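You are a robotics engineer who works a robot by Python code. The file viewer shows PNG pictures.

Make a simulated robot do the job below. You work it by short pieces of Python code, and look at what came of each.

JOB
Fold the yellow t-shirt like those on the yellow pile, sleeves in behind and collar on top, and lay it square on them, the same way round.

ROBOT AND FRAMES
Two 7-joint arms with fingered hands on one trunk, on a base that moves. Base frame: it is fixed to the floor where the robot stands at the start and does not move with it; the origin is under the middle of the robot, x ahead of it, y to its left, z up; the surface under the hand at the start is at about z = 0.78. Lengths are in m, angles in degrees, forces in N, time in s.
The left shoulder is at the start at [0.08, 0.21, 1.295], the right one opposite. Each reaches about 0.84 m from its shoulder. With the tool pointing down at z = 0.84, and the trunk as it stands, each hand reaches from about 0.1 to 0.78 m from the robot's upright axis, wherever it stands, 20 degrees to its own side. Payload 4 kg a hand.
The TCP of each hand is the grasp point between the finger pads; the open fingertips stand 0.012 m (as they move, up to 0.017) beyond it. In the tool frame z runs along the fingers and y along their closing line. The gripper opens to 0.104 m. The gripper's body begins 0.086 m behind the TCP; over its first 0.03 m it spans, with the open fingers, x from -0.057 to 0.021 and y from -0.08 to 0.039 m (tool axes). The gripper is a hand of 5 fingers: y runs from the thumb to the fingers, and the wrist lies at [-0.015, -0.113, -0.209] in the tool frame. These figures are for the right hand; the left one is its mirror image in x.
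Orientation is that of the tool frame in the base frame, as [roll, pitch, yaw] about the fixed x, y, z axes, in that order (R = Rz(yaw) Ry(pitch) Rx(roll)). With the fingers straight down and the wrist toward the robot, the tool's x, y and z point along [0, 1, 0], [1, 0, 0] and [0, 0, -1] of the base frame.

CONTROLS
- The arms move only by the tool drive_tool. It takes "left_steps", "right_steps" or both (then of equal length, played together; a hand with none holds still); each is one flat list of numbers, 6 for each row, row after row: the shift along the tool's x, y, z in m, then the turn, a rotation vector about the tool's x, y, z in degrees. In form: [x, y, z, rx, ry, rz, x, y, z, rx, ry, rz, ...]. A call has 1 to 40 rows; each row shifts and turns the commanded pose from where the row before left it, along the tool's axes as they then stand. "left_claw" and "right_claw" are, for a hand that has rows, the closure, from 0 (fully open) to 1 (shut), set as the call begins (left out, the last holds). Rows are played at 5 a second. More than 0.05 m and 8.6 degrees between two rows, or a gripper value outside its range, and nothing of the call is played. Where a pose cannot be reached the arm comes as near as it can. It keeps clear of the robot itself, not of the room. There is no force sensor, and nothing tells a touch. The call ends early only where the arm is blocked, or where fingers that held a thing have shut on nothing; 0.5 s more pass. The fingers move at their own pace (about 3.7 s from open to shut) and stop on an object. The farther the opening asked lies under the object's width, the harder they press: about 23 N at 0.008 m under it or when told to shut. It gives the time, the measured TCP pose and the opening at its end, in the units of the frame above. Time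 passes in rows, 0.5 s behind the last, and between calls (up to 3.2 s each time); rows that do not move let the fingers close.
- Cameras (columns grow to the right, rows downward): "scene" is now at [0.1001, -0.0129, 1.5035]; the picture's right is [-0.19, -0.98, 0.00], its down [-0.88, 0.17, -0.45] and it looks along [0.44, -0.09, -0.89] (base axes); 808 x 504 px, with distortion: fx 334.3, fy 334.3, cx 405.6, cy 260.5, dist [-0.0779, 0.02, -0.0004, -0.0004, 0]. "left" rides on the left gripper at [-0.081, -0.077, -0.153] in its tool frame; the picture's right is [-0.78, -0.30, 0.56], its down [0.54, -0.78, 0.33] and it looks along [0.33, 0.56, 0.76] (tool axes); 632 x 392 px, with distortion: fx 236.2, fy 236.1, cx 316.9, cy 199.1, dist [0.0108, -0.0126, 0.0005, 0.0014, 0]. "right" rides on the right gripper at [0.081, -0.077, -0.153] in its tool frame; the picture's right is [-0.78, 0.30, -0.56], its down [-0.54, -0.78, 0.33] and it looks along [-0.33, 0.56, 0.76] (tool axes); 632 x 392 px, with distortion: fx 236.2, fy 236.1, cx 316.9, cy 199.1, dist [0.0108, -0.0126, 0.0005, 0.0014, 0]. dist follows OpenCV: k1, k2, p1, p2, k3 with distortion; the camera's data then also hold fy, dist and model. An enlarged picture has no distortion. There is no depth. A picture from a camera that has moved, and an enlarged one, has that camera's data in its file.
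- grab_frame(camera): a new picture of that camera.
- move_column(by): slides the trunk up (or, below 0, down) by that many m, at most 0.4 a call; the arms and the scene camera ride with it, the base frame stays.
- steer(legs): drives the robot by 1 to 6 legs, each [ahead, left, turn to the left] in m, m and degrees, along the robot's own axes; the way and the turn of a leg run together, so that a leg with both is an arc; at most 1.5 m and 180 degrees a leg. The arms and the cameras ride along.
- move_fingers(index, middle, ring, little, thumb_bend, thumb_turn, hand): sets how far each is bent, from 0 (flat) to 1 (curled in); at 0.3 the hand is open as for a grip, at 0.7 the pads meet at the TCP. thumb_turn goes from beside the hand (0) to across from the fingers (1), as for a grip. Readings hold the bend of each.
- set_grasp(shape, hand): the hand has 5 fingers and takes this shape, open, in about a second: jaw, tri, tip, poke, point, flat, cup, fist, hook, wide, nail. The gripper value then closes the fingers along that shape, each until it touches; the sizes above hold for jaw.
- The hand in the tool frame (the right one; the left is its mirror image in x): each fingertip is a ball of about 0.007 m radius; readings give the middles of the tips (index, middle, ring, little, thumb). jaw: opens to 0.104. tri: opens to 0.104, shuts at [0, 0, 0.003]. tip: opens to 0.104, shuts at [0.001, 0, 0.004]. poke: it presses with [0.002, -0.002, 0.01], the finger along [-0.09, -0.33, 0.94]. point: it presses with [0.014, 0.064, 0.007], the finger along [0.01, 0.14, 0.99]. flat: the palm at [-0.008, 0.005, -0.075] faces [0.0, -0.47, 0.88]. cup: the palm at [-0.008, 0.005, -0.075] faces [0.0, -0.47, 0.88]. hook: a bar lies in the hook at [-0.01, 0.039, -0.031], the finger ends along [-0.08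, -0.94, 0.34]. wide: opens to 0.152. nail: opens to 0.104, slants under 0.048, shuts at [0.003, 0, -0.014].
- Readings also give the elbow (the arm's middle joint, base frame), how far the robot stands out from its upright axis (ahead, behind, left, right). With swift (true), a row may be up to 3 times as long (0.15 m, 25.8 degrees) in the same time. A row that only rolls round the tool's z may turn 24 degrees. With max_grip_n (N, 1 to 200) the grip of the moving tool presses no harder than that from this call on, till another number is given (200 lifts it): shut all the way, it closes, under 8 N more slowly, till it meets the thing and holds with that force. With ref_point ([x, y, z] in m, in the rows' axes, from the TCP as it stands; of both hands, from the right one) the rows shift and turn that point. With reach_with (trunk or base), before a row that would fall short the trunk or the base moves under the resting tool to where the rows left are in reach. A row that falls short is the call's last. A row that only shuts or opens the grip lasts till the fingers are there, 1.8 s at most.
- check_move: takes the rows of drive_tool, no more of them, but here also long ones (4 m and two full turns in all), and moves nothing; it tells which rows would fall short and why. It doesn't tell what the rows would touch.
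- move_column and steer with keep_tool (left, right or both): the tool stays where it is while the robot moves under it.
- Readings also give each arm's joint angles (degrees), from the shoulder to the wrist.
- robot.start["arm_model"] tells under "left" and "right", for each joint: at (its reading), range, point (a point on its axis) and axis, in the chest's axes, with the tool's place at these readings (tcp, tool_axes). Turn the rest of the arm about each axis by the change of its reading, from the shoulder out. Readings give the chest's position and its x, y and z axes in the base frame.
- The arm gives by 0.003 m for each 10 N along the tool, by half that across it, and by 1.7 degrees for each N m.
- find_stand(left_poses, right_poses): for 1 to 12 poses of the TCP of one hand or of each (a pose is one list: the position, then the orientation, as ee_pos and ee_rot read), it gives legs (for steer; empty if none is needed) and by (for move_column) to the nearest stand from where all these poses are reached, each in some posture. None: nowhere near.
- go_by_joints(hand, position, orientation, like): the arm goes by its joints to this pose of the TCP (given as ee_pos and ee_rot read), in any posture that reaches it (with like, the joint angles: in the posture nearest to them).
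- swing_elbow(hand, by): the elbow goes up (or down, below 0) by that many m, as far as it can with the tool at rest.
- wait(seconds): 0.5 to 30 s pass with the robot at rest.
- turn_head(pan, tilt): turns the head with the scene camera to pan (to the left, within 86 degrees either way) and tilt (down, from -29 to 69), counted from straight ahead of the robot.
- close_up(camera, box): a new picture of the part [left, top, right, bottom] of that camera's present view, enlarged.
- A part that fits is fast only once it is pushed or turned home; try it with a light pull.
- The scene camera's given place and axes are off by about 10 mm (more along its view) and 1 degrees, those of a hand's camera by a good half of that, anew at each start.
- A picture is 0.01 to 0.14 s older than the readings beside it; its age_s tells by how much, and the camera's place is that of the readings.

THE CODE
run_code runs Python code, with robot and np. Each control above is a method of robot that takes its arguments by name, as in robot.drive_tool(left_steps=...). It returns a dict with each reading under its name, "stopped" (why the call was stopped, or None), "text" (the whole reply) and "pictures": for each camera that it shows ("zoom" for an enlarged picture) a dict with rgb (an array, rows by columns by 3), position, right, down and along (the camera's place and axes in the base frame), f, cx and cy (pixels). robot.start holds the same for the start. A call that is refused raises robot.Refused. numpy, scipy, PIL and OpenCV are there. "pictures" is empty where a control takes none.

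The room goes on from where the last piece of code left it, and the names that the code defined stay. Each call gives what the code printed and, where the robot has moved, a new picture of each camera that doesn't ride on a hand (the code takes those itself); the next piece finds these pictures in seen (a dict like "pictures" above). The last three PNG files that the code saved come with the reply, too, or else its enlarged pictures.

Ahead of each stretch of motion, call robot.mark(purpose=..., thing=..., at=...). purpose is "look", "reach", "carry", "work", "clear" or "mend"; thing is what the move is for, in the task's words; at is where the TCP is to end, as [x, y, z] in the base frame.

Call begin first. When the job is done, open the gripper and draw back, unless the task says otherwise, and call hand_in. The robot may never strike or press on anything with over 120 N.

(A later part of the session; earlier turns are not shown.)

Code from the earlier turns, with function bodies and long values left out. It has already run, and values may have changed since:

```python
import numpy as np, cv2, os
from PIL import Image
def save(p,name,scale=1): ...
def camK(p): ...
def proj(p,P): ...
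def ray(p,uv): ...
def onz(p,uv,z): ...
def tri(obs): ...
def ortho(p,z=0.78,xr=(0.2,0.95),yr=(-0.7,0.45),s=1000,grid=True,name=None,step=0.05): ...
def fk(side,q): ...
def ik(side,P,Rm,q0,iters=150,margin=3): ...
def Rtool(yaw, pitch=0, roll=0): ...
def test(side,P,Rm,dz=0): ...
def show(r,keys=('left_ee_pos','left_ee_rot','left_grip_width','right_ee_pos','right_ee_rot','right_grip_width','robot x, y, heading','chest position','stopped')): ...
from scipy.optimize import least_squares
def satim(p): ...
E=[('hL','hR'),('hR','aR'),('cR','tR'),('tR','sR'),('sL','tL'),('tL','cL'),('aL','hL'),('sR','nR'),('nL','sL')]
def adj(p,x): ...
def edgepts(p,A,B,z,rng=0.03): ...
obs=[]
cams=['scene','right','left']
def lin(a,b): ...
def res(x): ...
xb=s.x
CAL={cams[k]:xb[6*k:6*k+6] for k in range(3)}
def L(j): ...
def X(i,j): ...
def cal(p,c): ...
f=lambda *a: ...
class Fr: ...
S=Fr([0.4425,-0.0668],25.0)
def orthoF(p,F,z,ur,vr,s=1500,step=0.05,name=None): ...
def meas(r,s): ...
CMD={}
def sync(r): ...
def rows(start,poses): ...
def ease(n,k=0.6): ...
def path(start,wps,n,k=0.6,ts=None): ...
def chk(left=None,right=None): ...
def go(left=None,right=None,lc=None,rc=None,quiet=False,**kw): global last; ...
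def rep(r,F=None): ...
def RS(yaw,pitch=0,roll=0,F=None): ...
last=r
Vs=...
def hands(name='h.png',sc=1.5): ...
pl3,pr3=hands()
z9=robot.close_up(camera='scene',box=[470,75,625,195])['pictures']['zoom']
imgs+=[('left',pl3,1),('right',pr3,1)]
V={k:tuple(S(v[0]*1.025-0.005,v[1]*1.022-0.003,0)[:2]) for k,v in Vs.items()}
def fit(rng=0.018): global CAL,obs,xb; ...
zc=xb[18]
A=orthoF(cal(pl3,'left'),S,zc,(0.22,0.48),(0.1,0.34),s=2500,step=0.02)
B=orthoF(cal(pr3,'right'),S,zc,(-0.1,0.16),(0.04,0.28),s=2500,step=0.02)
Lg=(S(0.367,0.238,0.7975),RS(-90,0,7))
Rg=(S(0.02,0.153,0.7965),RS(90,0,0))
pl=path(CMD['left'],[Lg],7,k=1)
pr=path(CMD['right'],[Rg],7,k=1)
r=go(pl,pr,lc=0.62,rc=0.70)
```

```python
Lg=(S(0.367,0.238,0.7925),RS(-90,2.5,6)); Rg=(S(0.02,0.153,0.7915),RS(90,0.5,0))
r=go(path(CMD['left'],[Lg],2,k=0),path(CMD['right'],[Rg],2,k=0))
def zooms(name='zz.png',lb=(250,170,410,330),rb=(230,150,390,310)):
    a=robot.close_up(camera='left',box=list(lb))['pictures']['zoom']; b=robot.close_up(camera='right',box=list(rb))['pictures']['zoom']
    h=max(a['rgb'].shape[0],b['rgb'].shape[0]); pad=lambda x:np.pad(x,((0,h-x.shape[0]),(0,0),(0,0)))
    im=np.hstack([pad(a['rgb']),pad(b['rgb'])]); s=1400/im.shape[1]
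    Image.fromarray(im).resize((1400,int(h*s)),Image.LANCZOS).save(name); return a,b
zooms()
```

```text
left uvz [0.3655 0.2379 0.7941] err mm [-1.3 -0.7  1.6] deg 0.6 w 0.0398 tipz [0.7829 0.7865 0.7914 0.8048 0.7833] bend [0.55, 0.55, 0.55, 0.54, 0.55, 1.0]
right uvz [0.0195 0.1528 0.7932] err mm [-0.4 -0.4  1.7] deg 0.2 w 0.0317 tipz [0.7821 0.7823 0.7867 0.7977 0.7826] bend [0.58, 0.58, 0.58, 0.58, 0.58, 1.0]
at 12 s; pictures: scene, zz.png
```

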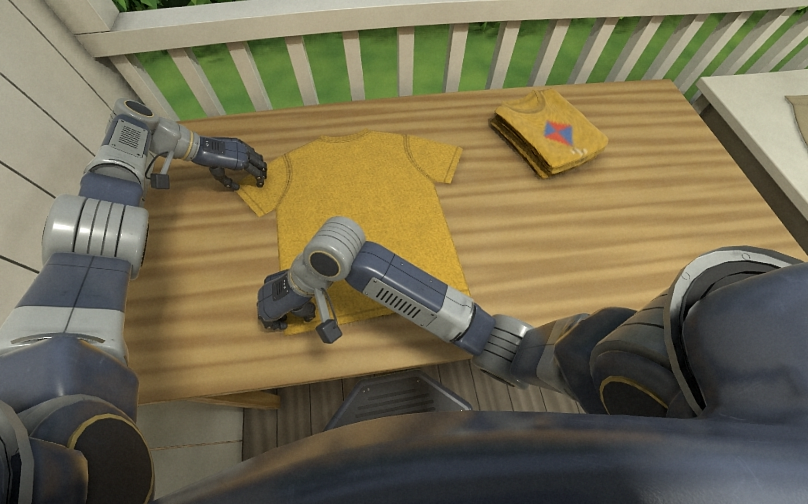

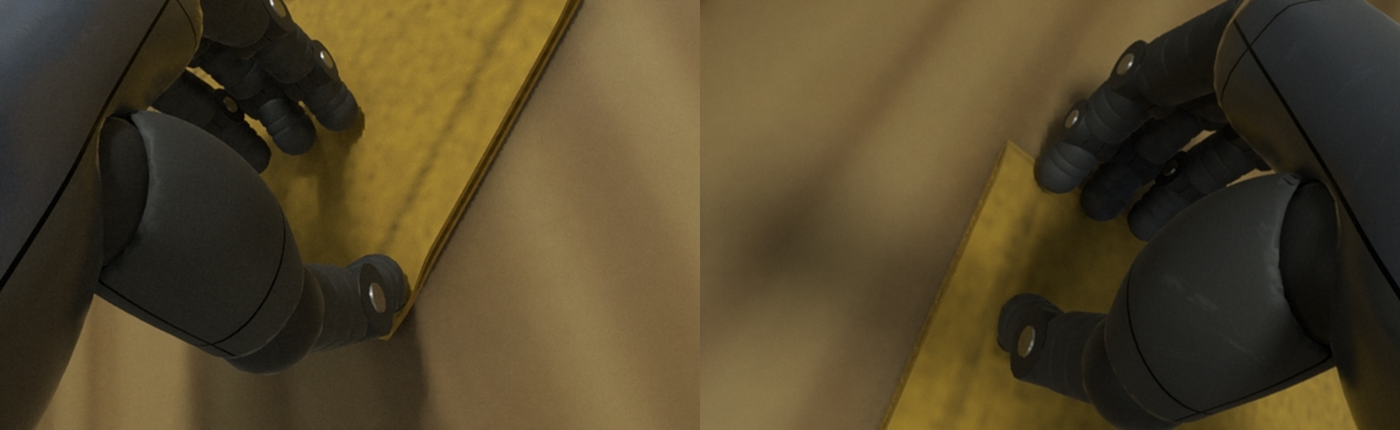

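```python
robot.mark(purpose='work',thing='pinch left sleeve and left hem corner of the yellow t-shirt',at=list(S(0.367,0.223,0.793)))
pl=path(CMD['left'],[(S(0.367,0.223,0.7935),RS(-90,2.5,6))],6,k=0); pr=path(CMD['right'],[(S(0.02,0.142,0.7925),RS(90,0.5,0))],5,k=0)
pl+= [pl[-1]]*3; pr+=[pr[-1]]*4
r=go(pl,pr,lc=1,rc=1)
print(r['left_fingertips'],r['right_fingertips'])
zooms(lb=(230,150,430,350),rb=(210,130,410,330))
```

```text
left uvz [0.3668 0.2231 0.7942] err mm [-0.3 -0.   0.7] deg 0.2 w 0.0 tipz [0.7821 0.7835 0.7895 0.8052 0.7826] bend [0.69, 0.71, 0.72, 0.72, 0.69, 1.0]
right uvz [0.0191 0.1419 0.794 ] err mm [-0.8 -0.4  1.5] deg 0.2 w 0.0 tipz [0.783  0.7822 0.7853 0.7992 0.7832] bend [0.69, 0.71, 0.72, 0.72, 0.7, 1.0]
[[-0.0055, 0.003, 0.0047], [0.011, 0.0032, 0.0051], [0.027, 0.0, 0.0006], [0.0423, 0.0009, -0.0135], [-0.0005, -0.0114, 0.0041]] [[0.0048, 0.0033, 0.004], [-0.0123, 0.0014, 0.0048], [-0.0286, -0.0002, 0.0016], [-0.0417, 0.0025, -0.0123], [-0.001, -0.0087, 0.0037]]
at 14 s; pictures: scene, zz.png
```

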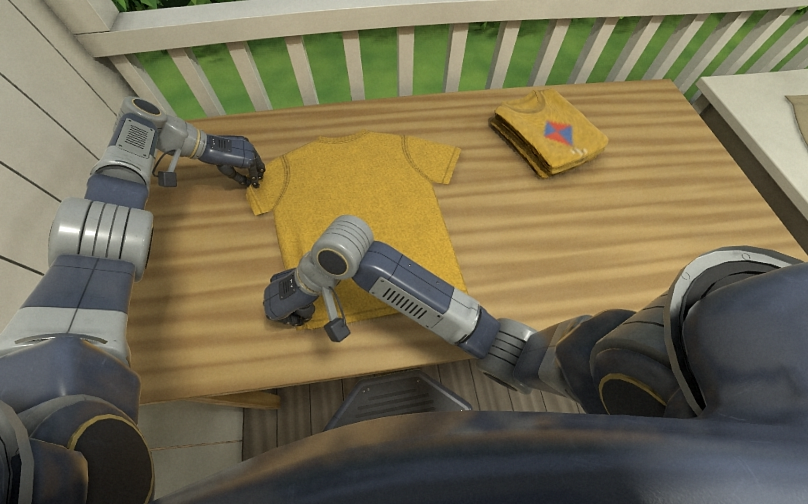

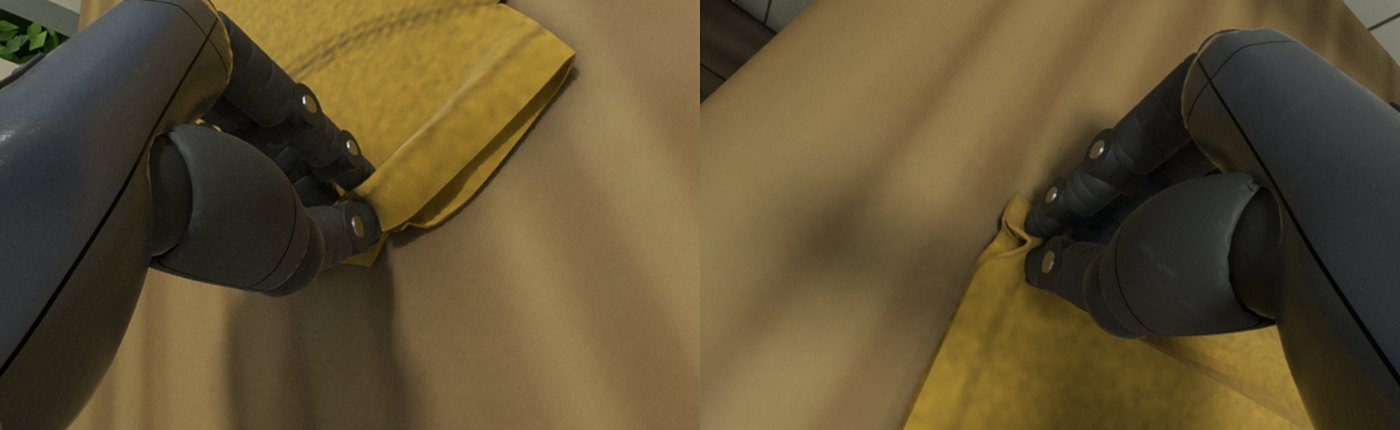

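```python
def top(name='s.png',z=0.785,ur=(-0.08,0.56),vr=(-0.34,0.34),s=1600,F=None,step=0.05):
    F=F or S
    p=robot.grab_frame(camera='scene')['pictures']['scene']
    uv=proj(cal(p,'scene'),[F(u,v,z) for u in ur for v in vr]); lo=np.maximum(uv.min(0)-3,0); hi=np.minimum(uv.max(0)+3,[808,504])
    zp=robot.close_up(camera='scene',box=[int(lo[0]),int(lo[1]),int(hi[0]),int(hi[1])])['pictures']['zoom']
    orthoF(cal(zp,'scene'),F,z,ur,vr,s=s,name=name,step=step); return zp
top()
```

```text
at 15 s; pictures: s.png
```

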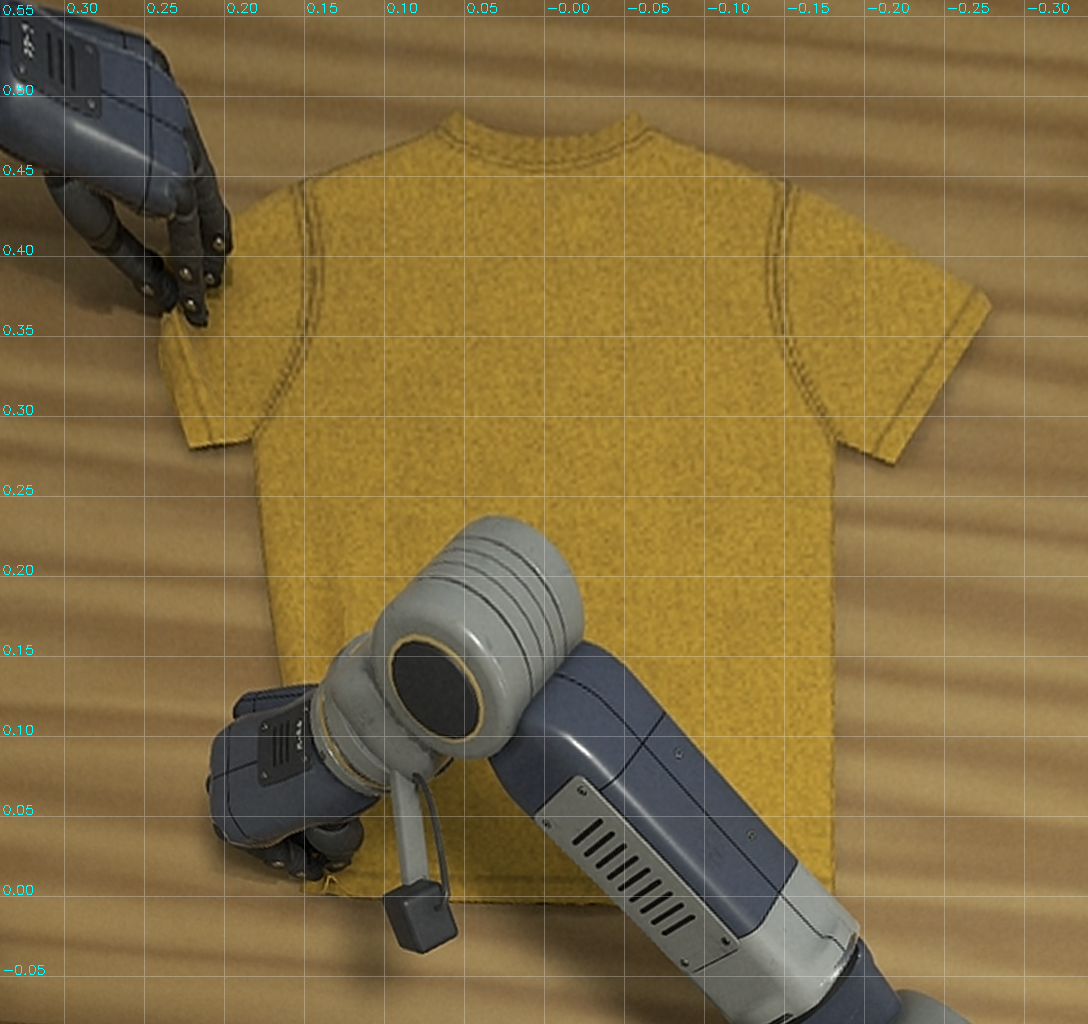

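```python
def arc(u0,u1,v0,v1,z0,z1,h,th,pit0,pit1,yaw,roll0,roll1):
    out=[]
    for t in th:
        c=(1-np.cos(np.pi*t))/2
        out.append((S(u0+(u1-u0)*c,v0+(v1-v0)*c,z0+(z1-z0)*t+h*np.sin(np.pi*t)),RS(yaw,pit0+(pit1-pit0)*t,roll0+(roll1-roll0)*t)))
    return out
th=ease(18,0.5)
FL=arc(0.367,0.367,0.223,-0.036,0.7935,0.812,0.10,th,2.5,-25,-90,6,15)
FR=arc(0.02,0.02,0.142,0.050,0.7925,0.808,0.042,th,0.5,30,90,0,0)
robot.mark(purpose='work',thing='fold the left side and sleeve of the yellow t-shirt in',at=list(FL[-1][0]))
chk(FL,FR)
r=go(FL[:8],FR[:8])
a,b=hands()
```

```text
left max step 0.028 2.0
right max step 0.01 2.0
every row is in reach
left fingertips at the last pose, as now bent (base frame): [[0.784, 0.053, 0.804], [0.801, 0.059, 0.809], [0.814, 0.064, 0.816], [0.829, 0.062, 0.832], [0.786, 0.065, 0.811]]
right fingertips at the last pose, as now bent (base frame): [[0.432, -0.011, 0.804], [0.448, -0.005, 0.803], [0.464, -0.001, 0.806], [0.478, 0.0, 0.818], [0.442, -0.018, 0.798]]
left uvz [0.3662 0.1219 0.8973] err mm [-0.9  0.  -1.8] deg 0.1 w 0.0 tipz [0.8846 0.8869 0.8943 0.9104 0.8886] bend [0.69, 0.71, 0.72, 0.72, 0.7, 1.0]
right uvz [0.019  0.1058 0.8385] err mm [-0.9 -0.6 -1.7] deg 0.2 w 0.0 tipz [0.8284 0.8271 0.8298 0.844  0.8259] bend [0.69, 0.71, 0.72, 0.72, 0.7, 1.0]
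at 17 s; pictures: scene, h.png
```

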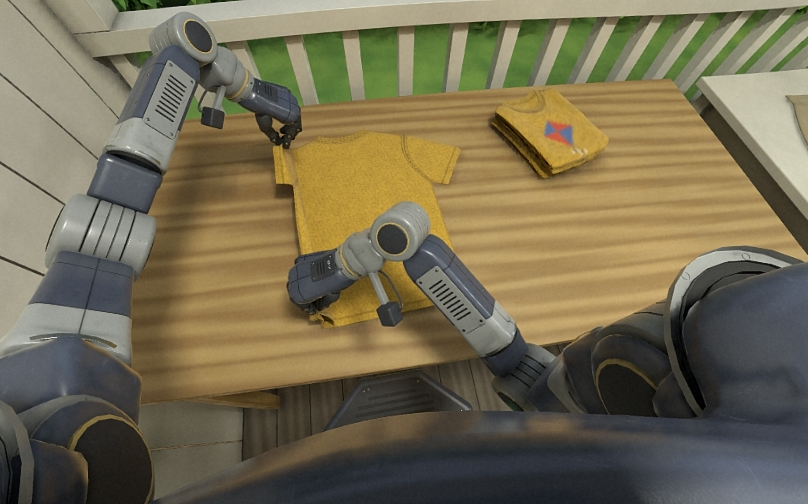

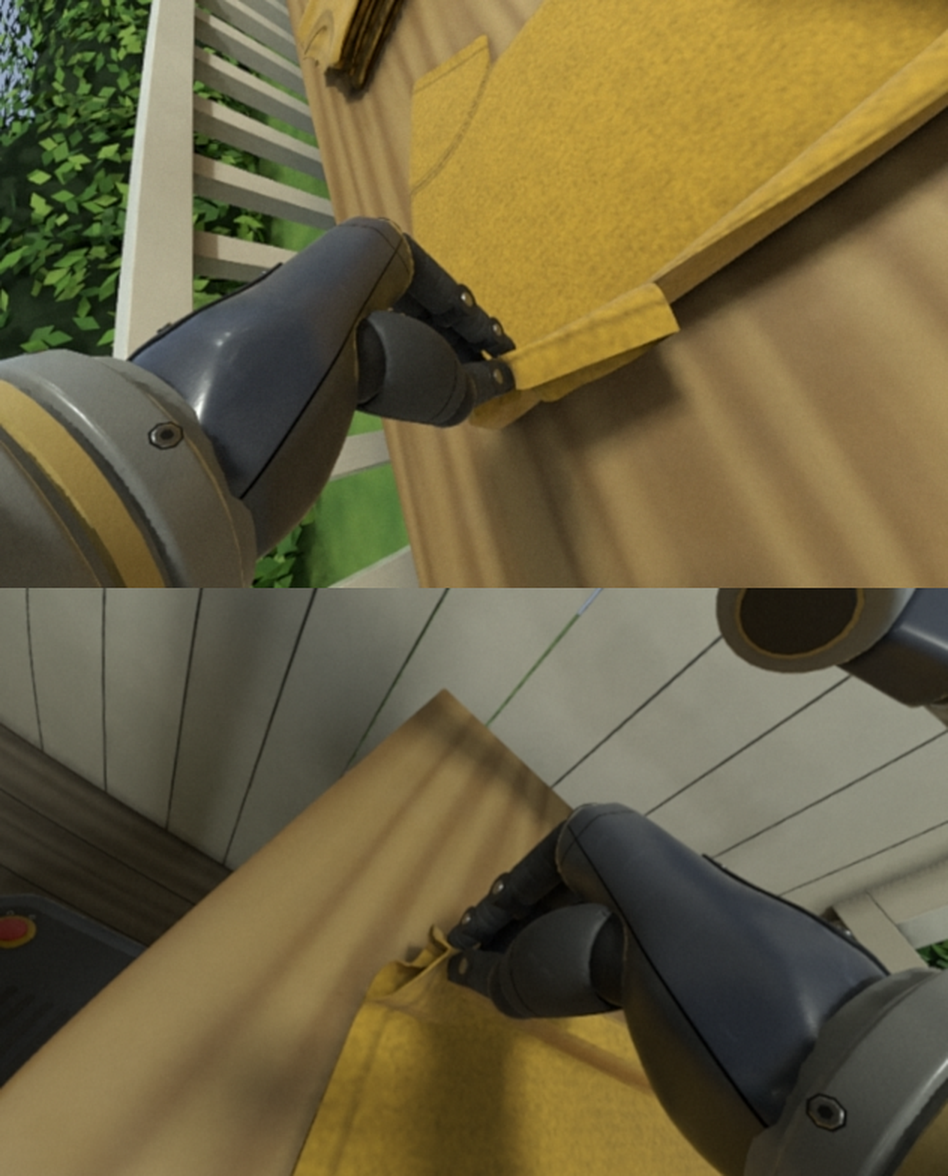

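```python
r=go(FL[8:],FR[8:])
a,b=hands(); top()
```

```text
left uvz [ 0.3661 -0.0352  0.8106] err mm [-1.1  0.3 -1.4] deg 0.2 w 0.0 tipz [0.797  0.8009 0.8094 0.8249 0.8048] bend [0.69, 0.71, 0.72, 0.72, 0.7, 1.0]
right uvz [0.019  0.0495 0.8064] err mm [-0.7 -0.9 -1.6] deg 0.2 w 0.0 tipz [0.7976 0.7959 0.7979 0.8112 0.7919] bend [0.69, 0.71, 0.72, 0.72, 0.7, 1.0]
at 20 s; pictures: scene, h.png, s.png
```

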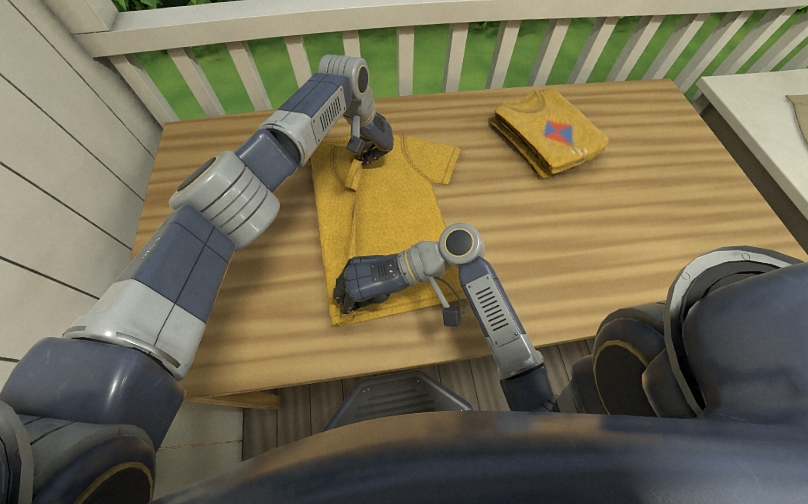

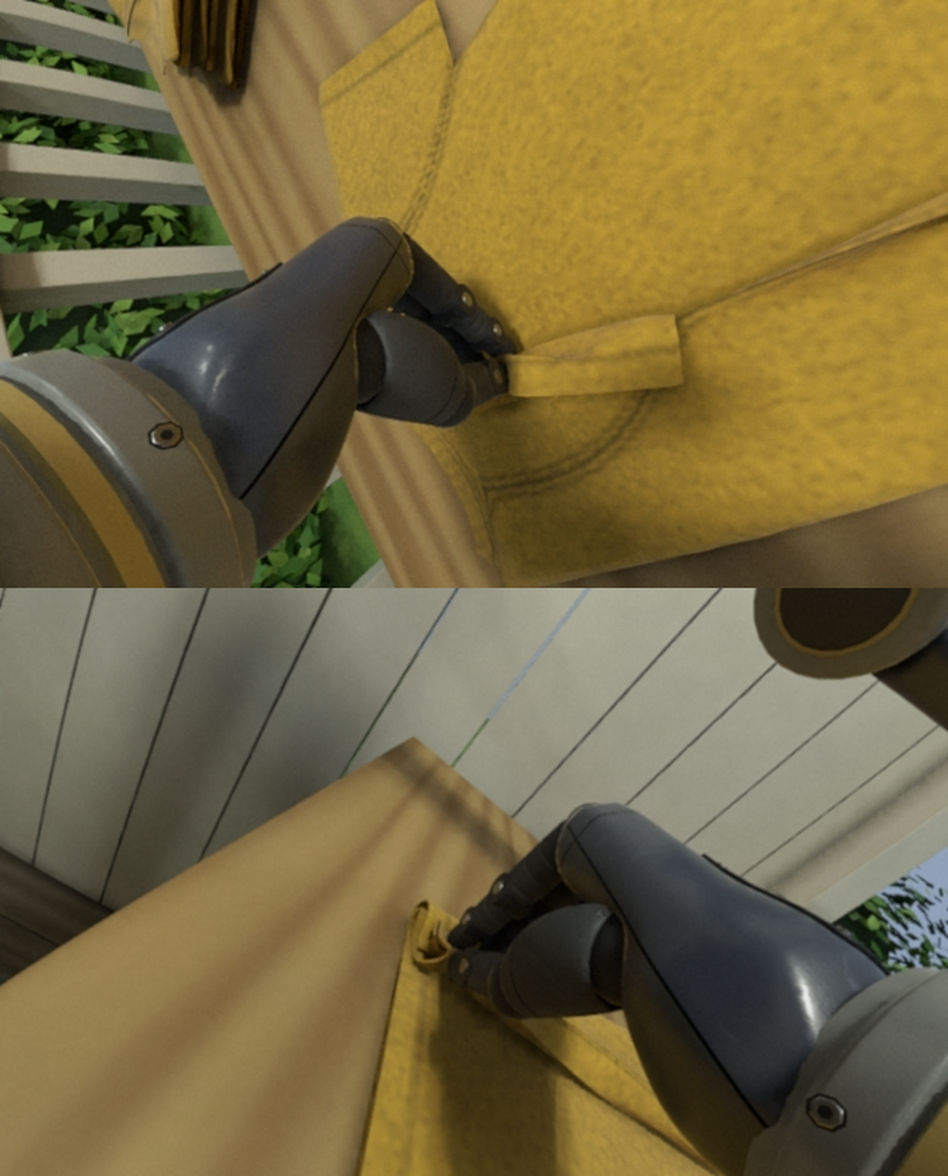

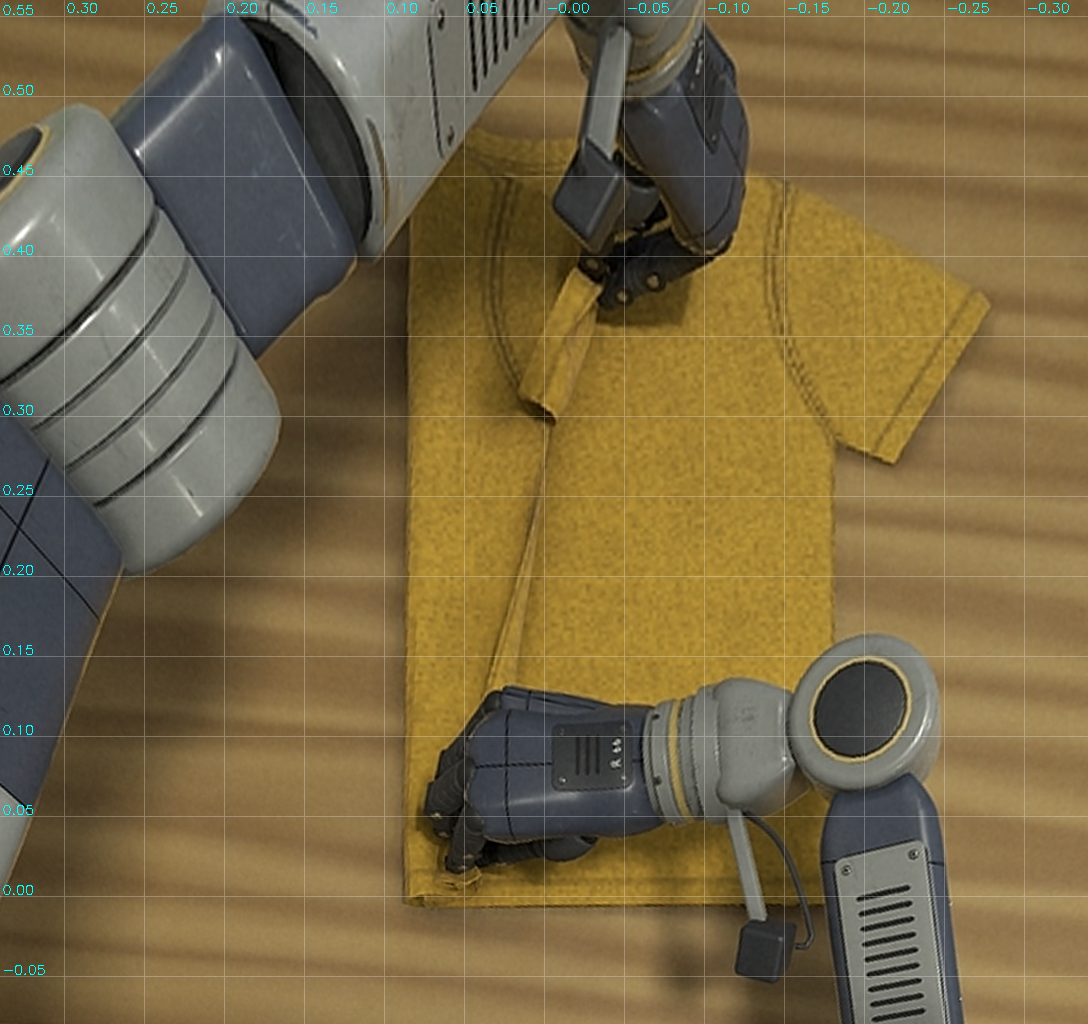

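```python
robot.mark(purpose='clear',thing='left flap of the yellow t-shirt',at=list(S(0.367,-0.042,0.815)))
pl=path(CMD['left'],[(S(0.367,-0.042,0.814),RS(-90,-20,15))],6,k=0); pr=path(CMD['right'],[(S(0.02,0.045,0.811),RS(90,22,0))],6,k=0)
r=go(pl,pr,lc=0.68,rc=0.68)
zooms(lb=(250,150,480,330),rb=(210,150,440,330)); top()
```

```text
left uvz [ 0.3668 -0.0421  0.8127] err mm [-0.2 -0.2 -1.3] deg 0.2 w 0.0349 tipz [0.7923 0.7969 0.804  0.8173 0.8119] bend [0.57, 0.57, 0.57, 0.57, 0.56, 1.0]
right uvz [0.0192 0.0454 0.8097] err mm [-0.9 -0.  -1.3] deg 0.2 w 0.0334 tipz [0.8072 0.8088 0.8103 0.8238 0.7905] bend [0.57, 0.57, 0.57, 0.57, 0.57, 1.0]
at 22 s; pictures: scene, zz.png, s.png
```

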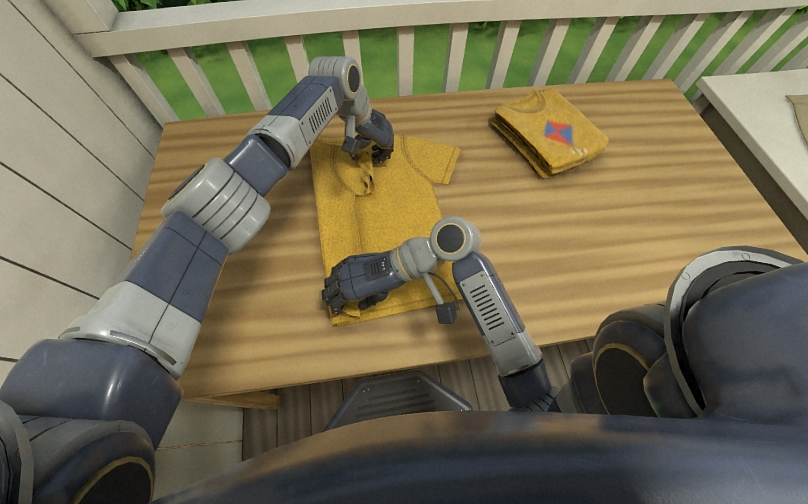

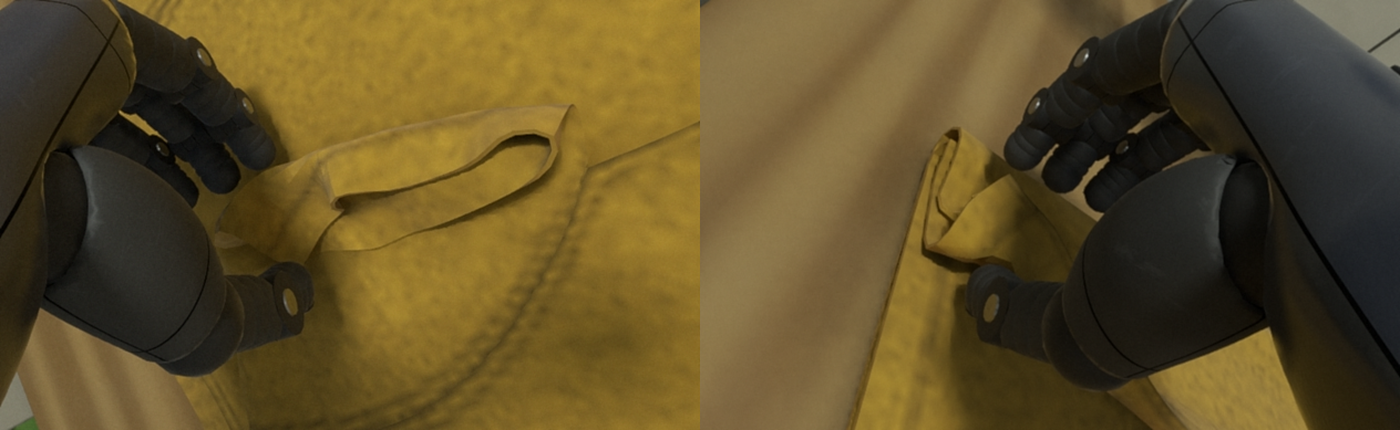

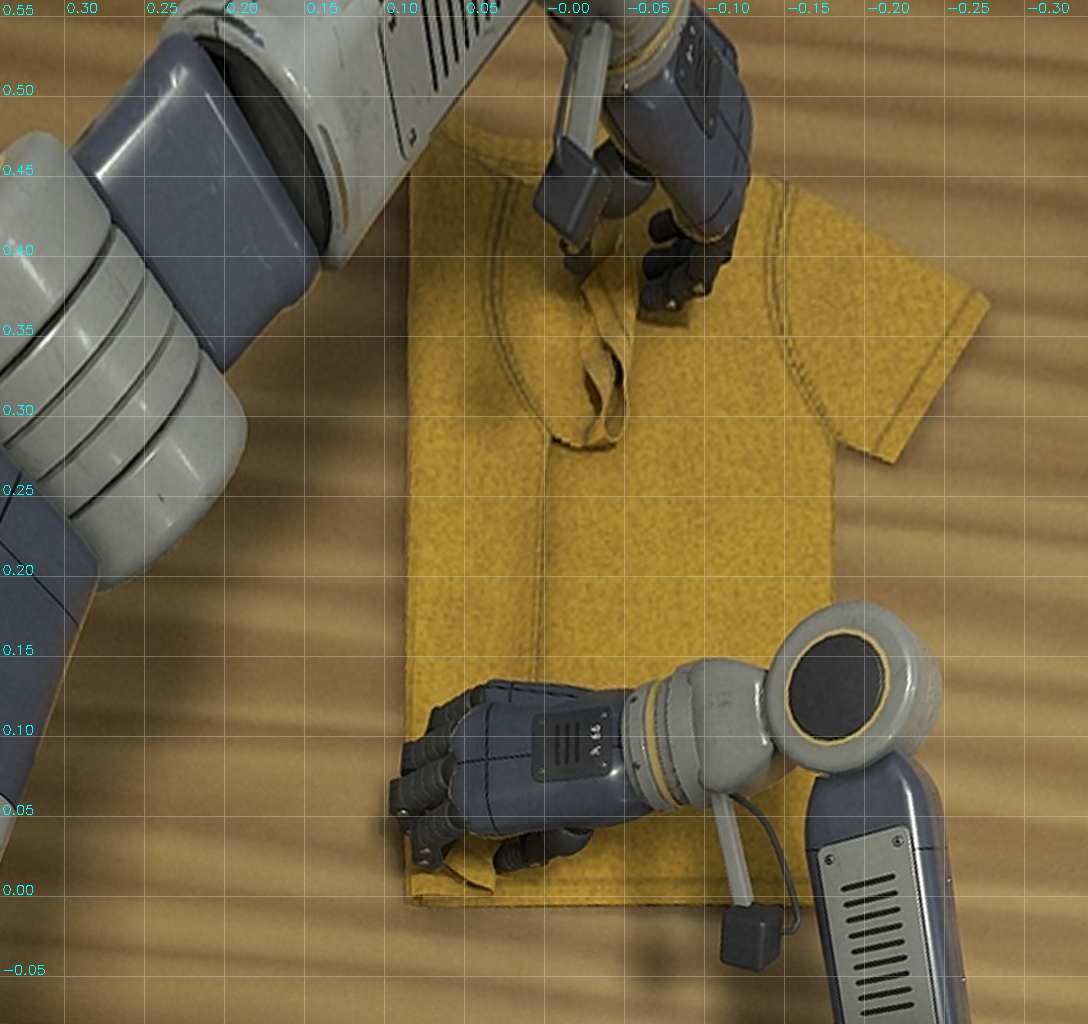

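```python
def bytip(s,i,P,R):
    t=np.array(last[s+'_fingertips'][i]); return (P+[0,0,0.007+0.0015]-R@t,R)
for s,i in (('left',4),('right',0)):
    p,R=meas(last,s); print(s,S.inv(p+R@np.array(last[s+'_fingertips'][i])).round(3))
wl=[bytip('left',4,S(0.365,-0.012,0.7935),RS(-90,8,12)),bytip('left',4,S(0.365,-0.05,0.7925),RS(-90,16,12)),bytip('left',4,S(0.365,-0.095,0.795),RS(-90,16,14)),bytip('left',4,S(0.355,-0.11,0.83),RS(-90,12,14))]
wr=[bytip('right',0,S(0.014,0.073,0.7945),RS(90,-4,0)),bytip('right',0,S(0.014,0.04,0.7925),RS(90,-14,0)),bytip('right',0,S(0.014,-0.005,0.794),RS(90,-14,0)),bytip('right',0,S(0.02,-0.03,0.83),RS(90,-8,0))]
ts=[0,0.3,0.55,0.8,1]
pl=path(CMD['left'],wl,18,k=0.2,ts=ts); pr=path(CMD['right'],wr,18,k=0.2,ts=ts)
robot.mark(purpose='work',thing='smooth the left flap of the yellow t-shirt',at=list(pl[-1][0]))
c=chk(pl,pr)
```

```text
left [ 0.369 -0.019  0.819]
right [0.014 0.069 0.814]
left max step 0.012 5.3
right max step 0.012 4.9
every row is in reach
left fingertips at the last pose, as now bent (base frame): [[0.824, -0.062, 0.844], [0.839, -0.055, 0.848], [0.853, -0.047, 0.855], [0.862, -0.041, 0.871], [0.809, -0.017, 0.836]]
right fingertips at the last pose, as now bent (base frame): [[0.472, -0.086, 0.837], [0.487, -0.079, 0.838], [0.502, -0.071, 0.84], [0.513, -0.061, 0.853], [0.498, -0.127, 0.845]]
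at 22 s; pictures: scene
```

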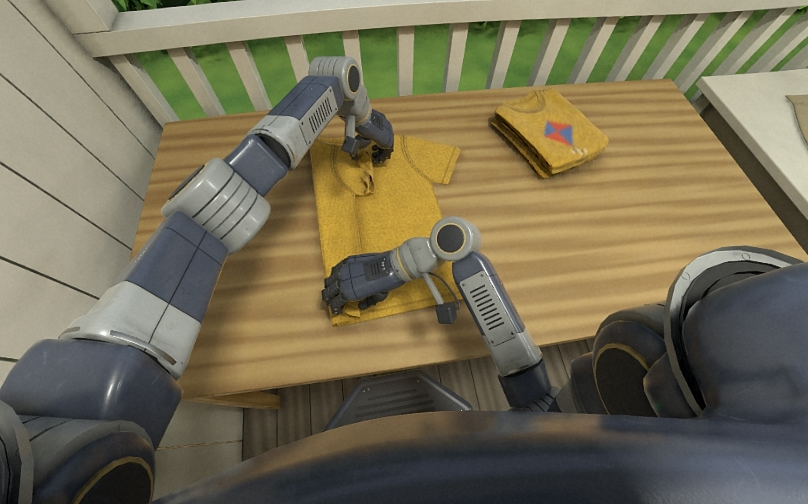

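```python
r=go(pl,pr)
a,b=hands(); top()
```

```text
left uvz [ 0.3526 -0.1328  0.8442] err mm [-0.7 -0.1 -1.4] deg 0.3 w 0.0349 tipz [0.8372 0.8411 0.849  0.8635 0.8301] bend [0.57, 0.57, 0.57, 0.57, 0.56, 1.0]
right uvz [ 0.0238 -0.0533  0.8445] err mm [-1.5 -1.2 -2. ] deg 0.2 w 0.0334 tipz [0.8295 0.8313 0.8329 0.8458 0.838 ] bend [0.57, 0.57, 0.57, 0.57, 0.57, 1.0]
at 26 s; pictures: scene, h.png, s.png
```

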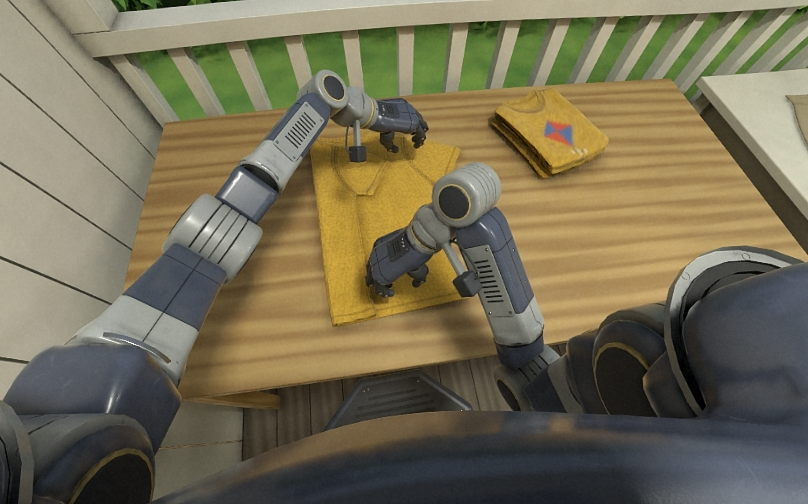

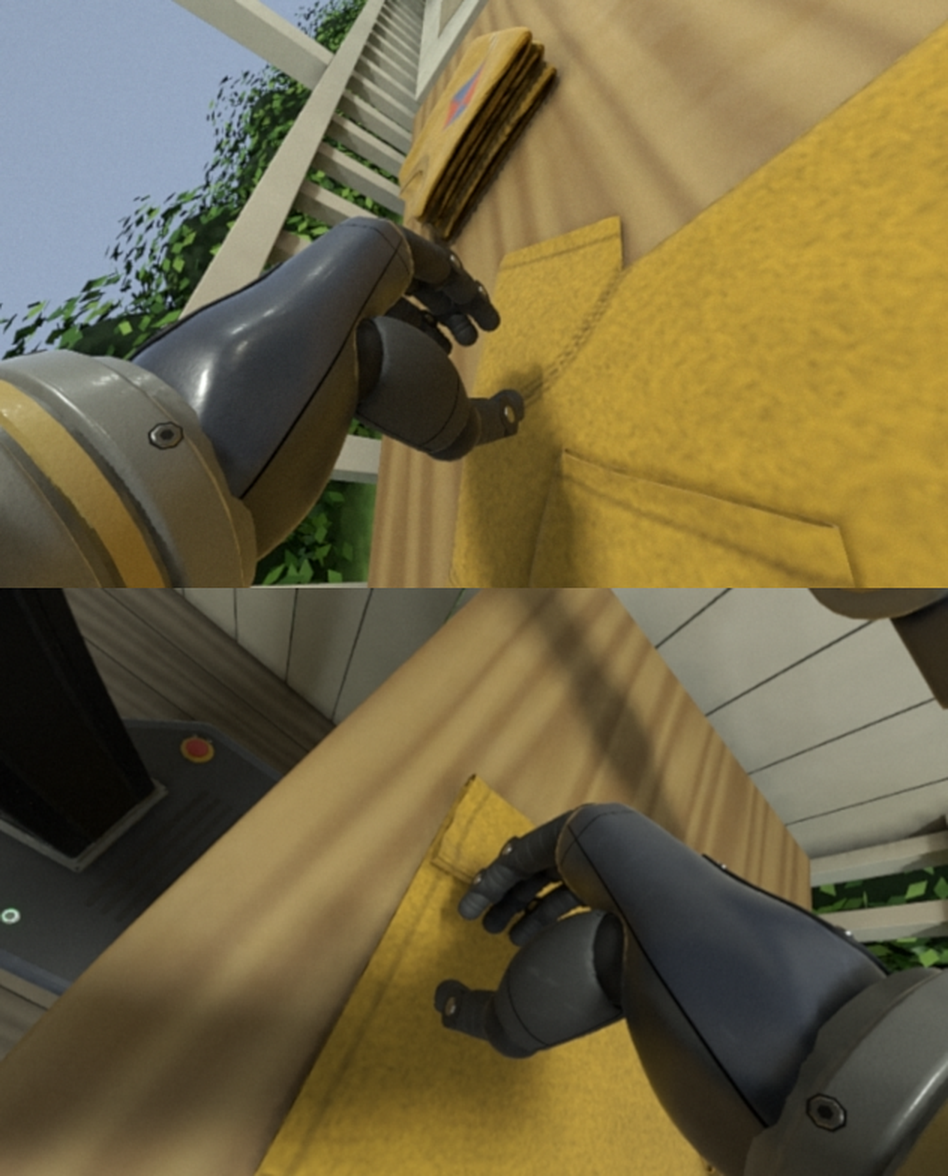

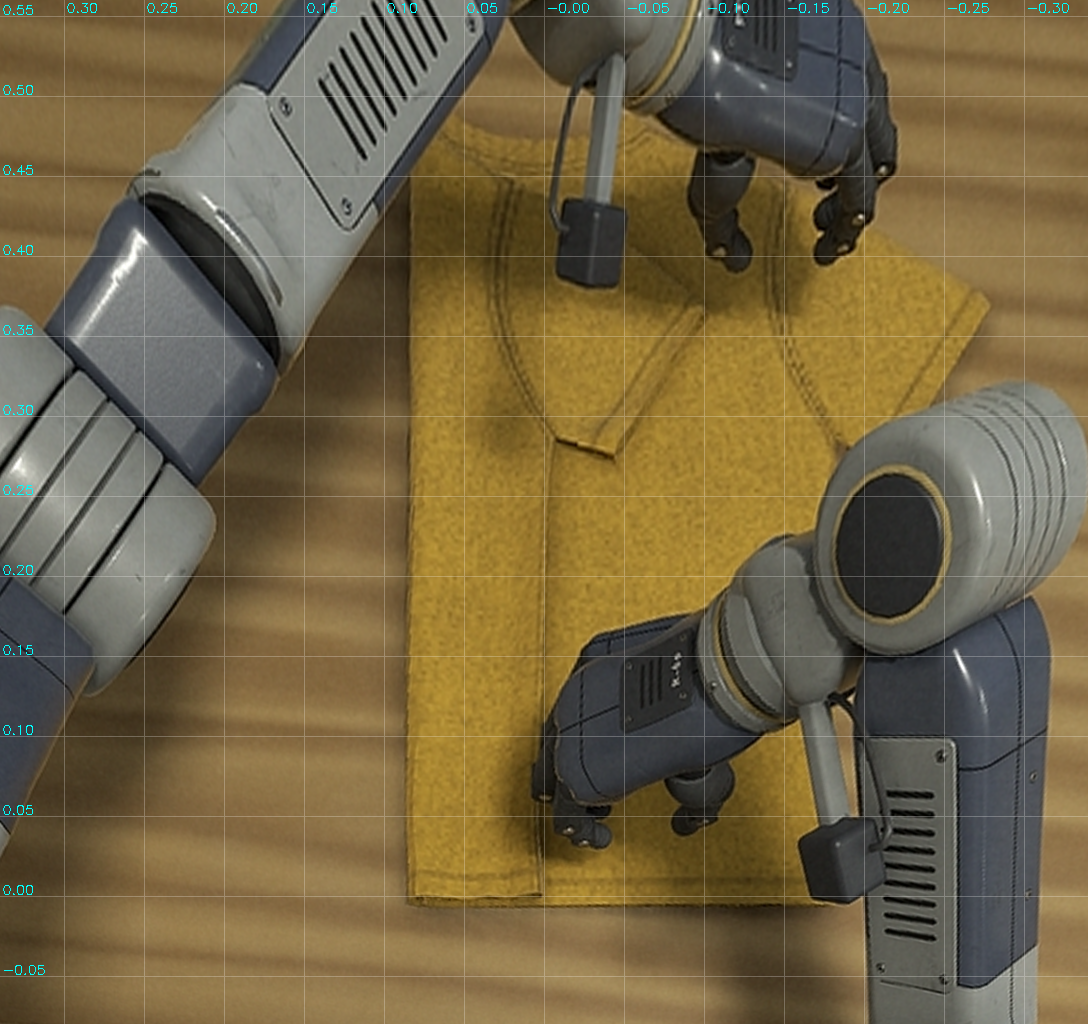

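```python
wl=[(S(0.27,-0.04,0.87),RS(-90,8,8)),(S(0.09,-0.04,0.87),RS(-90,2,2)),(S(0.018,-0.14,0.845),RS(-90,0.5,0)),(S(0.018,-0.157,0.815),RS(-90,0.5,0))]
wr=[(S(0.08,-0.22,0.87),RS(90,0,0)),(S(0.25,-0.26,0.87),RS(90,2,-4)),(S(0.36,-0.245,0.845),RS(90,2.5,-6)),(S(0.367,-0.243,0.815),RS(90,2.5,-6))]
ts=[0,0.3,0.58,0.85,1]
pl=path(CMD['left'],wl,22,k=0.4,ts=ts); pr=path(CMD['right'],wr,22,k=0.4,ts=ts)
robot.mark(purpose='reach',thing='right sleeve and right hem corner of the yellow t-shirt',at=list(pr[-1][0]))
c=chk(pl,pr)
if 'every row is in reach' in c['text']:
    r=go(pl,pr,lc=0.70,rc=0.62)
    a,b=hands()
    A=orthoF(cal(b,'right'),S,0.784,(0.22,0.48),(-0.34,-0.1),s=2500,step=0.02); B=orthoF(cal(a,'left'),S,0.784,(-0.1,0.16),(-0.28,-0.04),s=2500,step=0.02)
    Image.fromarray(np.hstack([B,A])).save('p.png')
```

```text
left max step 0.042 1.7
right max step 0.037 1.3
right hand would fall short: row 19, 21 (row 19: joint 4 at its end (1 is at the shoulder); short by 0.009 m and 0.0 degrees; the last pose is in reach with the trunk moved by -0.1 m; with reach_with the robot looks for a place from which the rows are in reach)
left fingertips at the last pose, as now bent (base frame): [[0.529, -0.226, 0.81], [0.545, -0.219, 0.81], [0.56, -0.212, 0.813], [0.574, -0.207, 0.826], [0.514, -0.18, 0.811]]
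right fingertips at the last pose, as now bent (base frame): [[0.862, -0.113, 0.809], [0.877, -0.106, 0.812], [0.892, -0.099, 0.816], [0.903, -0.092, 0.83], [0.888, -0.155, 0.808]]
at 26 s; pictures: scene
```

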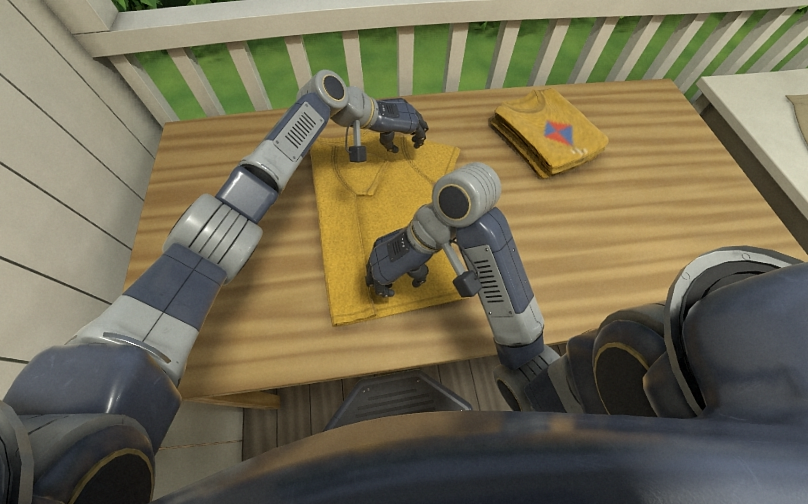

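```python
wr=[(S(0.08,-0.22,0.87),RS(90,0,-2)),(S(0.25,-0.26,0.87),RS(88,2,-9)),(S(0.36,-0.245,0.845),RS(86,3,-13)),(S(0.367,-0.243,0.815),RS(86,3,-13))]
pr=path(CMD['right'],wr,22,k=0.4,ts=ts)
th=ease(18,0.5)
FR2=arc(0.367,0.367,-0.228,0.020,0.7935,0.814,0.10,th,3,-22,86,-13,-20)
FL2=arc(0.018,0.018,-0.146,-0.063,0.7925,0.808,0.040,th,0.5,25,-90,0,0)
c=chk(pl+FL2[:18],pr+FR2[:18])
if 'every row is in reach' in c['text']:
    r=go(pl,pr,lc=0.70,rc=0.62)
    a,b=hands()
    A=orthoF(cal(b,'right'),S,0.784,(0.22,0.48),(-0.34,-0.1),s=2500,step=0.02); B=orthoF(cal(a,'left'),S,0.784,(-0.1,0.16),(-0.28,-0.04),s=2500,step=0.02)
    Image.fromarray(np.hstack([B,A])).save('p.png')
```

```text
left max step 0.042 1.7
right max step 0.037 1.8
every row is in reach
left fingertips at the last pose, as now bent (base frame): [[0.489, -0.14, 0.813], [0.505, -0.133, 0.813], [0.519, -0.125, 0.816], [0.531, -0.115, 0.829], [0.476, -0.098, 0.794]]
right fingertips at the last pose, as now bent (base frame): [[0.755, 0.123, 0.797], [0.768, 0.131, 0.804], [0.782, 0.139, 0.811], [0.787, 0.151, 0.825], [0.776, 0.084, 0.818]]
left uvz [ 0.0175 -0.1569  0.8136] err mm [-0.5 -0.1 -1.4] deg 0.2 w 0.033 tipz [0.8038 0.803  0.8067 0.8182 0.8039] bend [0.59, 0.58, 0.57, 0.58, 0.57, 1.0]
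right uvz [ 0.366  -0.2433  0.8121] err mm [-0.8 -0.7 -2.9] deg 0.2 w 0.0382 tipz [0.8014 0.8053 0.812  0.8276 0.8012] bend [0.55, 0.55, 0.55, 0.55, 0.55, 1.0]
at 32 s; pictures: scene, h.png, p.png
```

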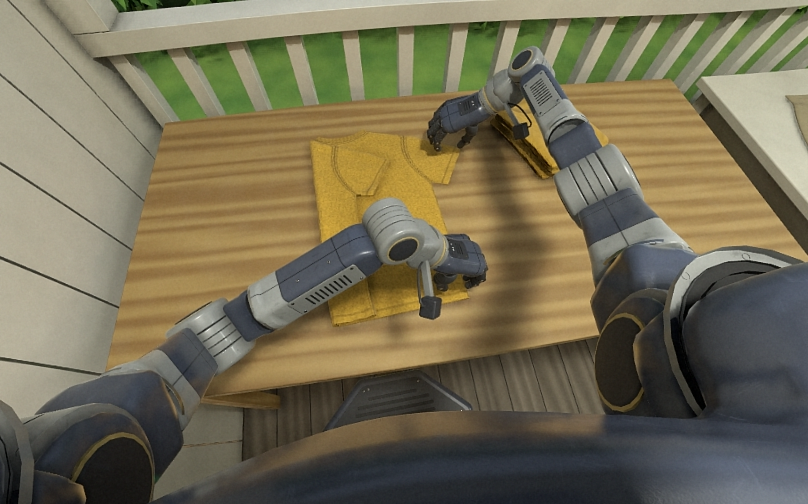

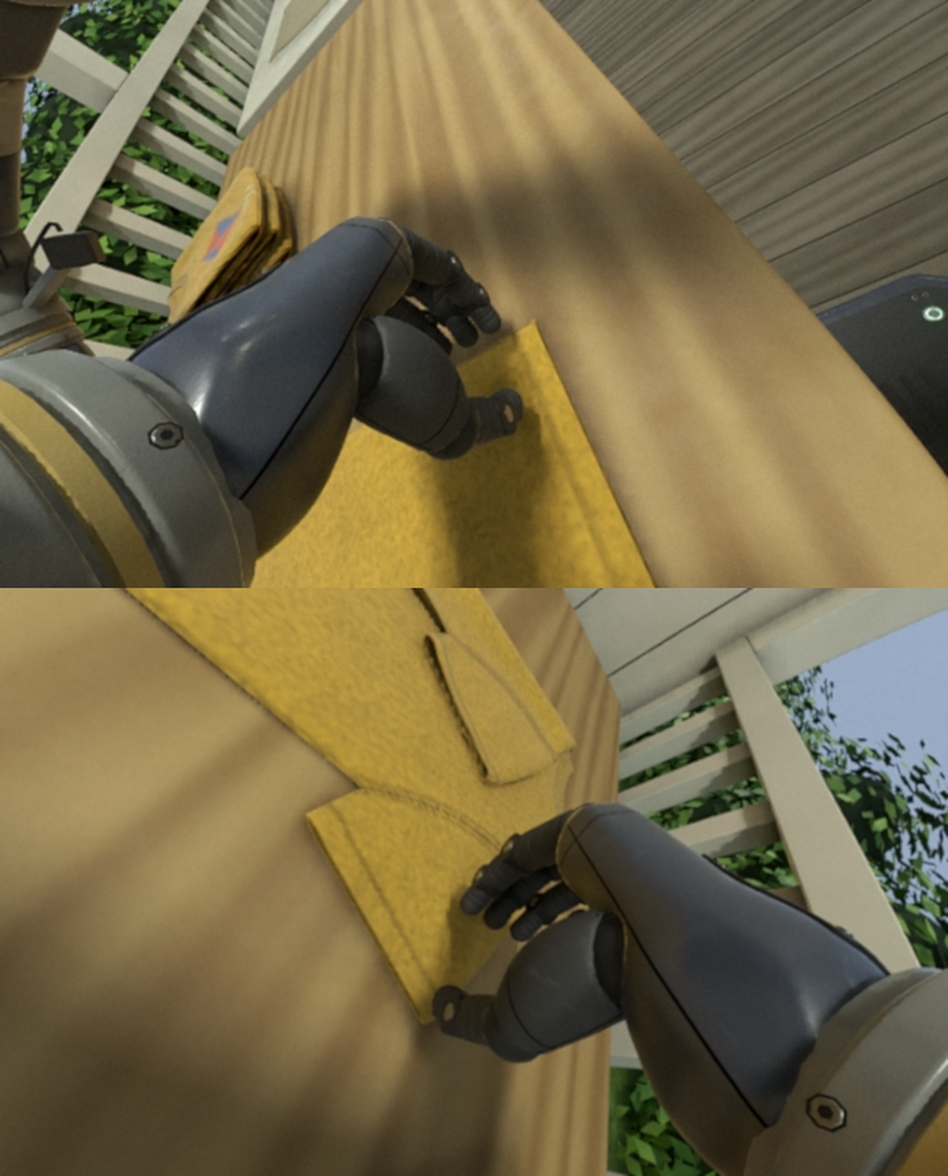

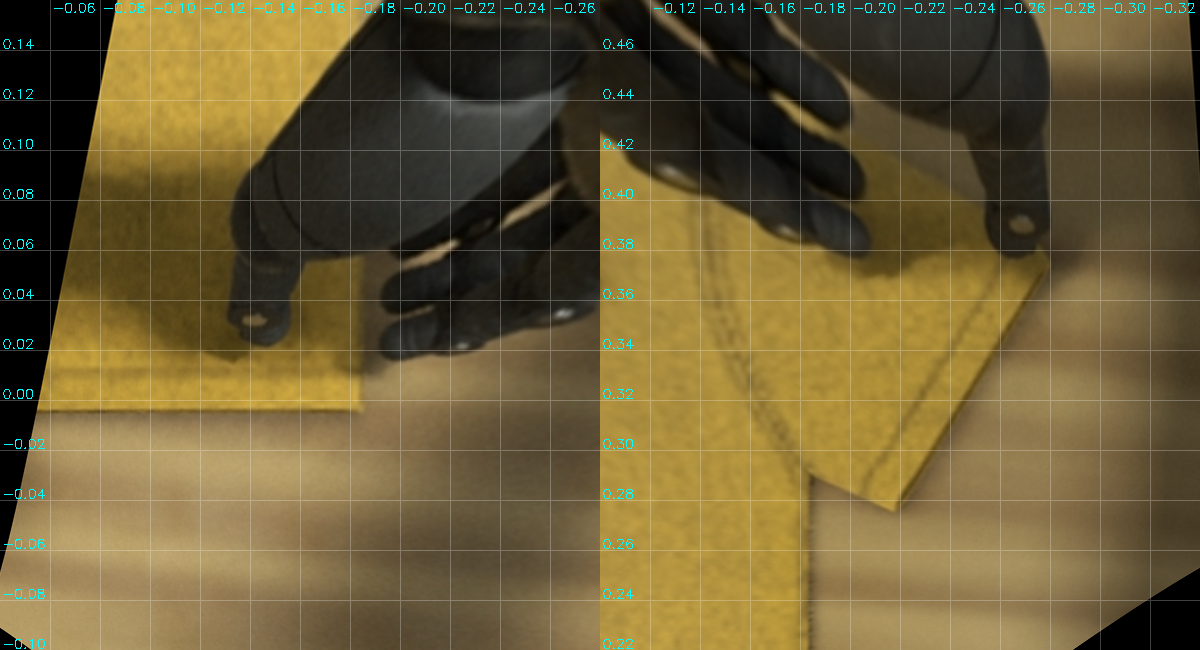

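```python
r=go(path(CMD['left'],[(S(0.016,-0.159,0.7917),RS(-90,0.5,0))],4,k=1),path(CMD['right'],[(S(0.368,-0.242,0.7935),RS(86,3,-13))],4,k=1))
robot.mark(purpose='work',thing='pinch right sleeve and right hem corner of the yellow t-shirt',at=list(S(0.368,-0.227,0.794)))
pr=path(CMD['right'],[(S(0.368,-0.227,0.794),RS(86,3,-13))],6,k=0); pl=path(CMD['left'],[(S(0.016,-0.148,0.7925),RS(-90,0.5,0))],5,k=0)
pr+= [pr[-1]]*3; pl+=[pl[-1]]*4
r=go(pl,pr,lc=1,rc=1)
zooms(lb=(230,150,430,350),rb=(210,130,410,330)); top()
```

```text
left uvz [ 0.0154 -0.159   0.7924] err mm [-0.5 -0.3  0.7] deg 0.2 w 0.0302 tipz [0.7813 0.7818 0.7851 0.7981 0.7831] bend [0.6, 0.59, 0.61, 0.61, 0.59, 1.0]
right uvz [ 0.367  -0.2421  0.7945] err mm [-0.9 -0.5  1. ] deg 0.1 w 0.0387 tipz [0.7837 0.7877 0.7944 0.81   0.7837] bend [0.55, 0.55, 0.55, 0.55, 0.54, 1.0]
left uvz [ 0.0159 -0.148   0.7926] err mm [-0.1 -0.   0.1] deg 0.3 w 0.0061 tipz [0.7815 0.7831 0.7857 0.7975 0.7858] bend [0.66, 0.69, 0.7, 0.71, 0.69, 1.0]
right uvz [ 0.3679 -0.2266  0.7938] err mm [-0.3  0.3 -0.2] deg 0.2 w 0.0 tipz [0.7824 0.7853 0.7926 0.8081 0.7832] bend [0.7, 0.71, 0.72, 0.72, 0.7, 1.0]
at 36 s; pictures: scene, zz.png, s.png
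```

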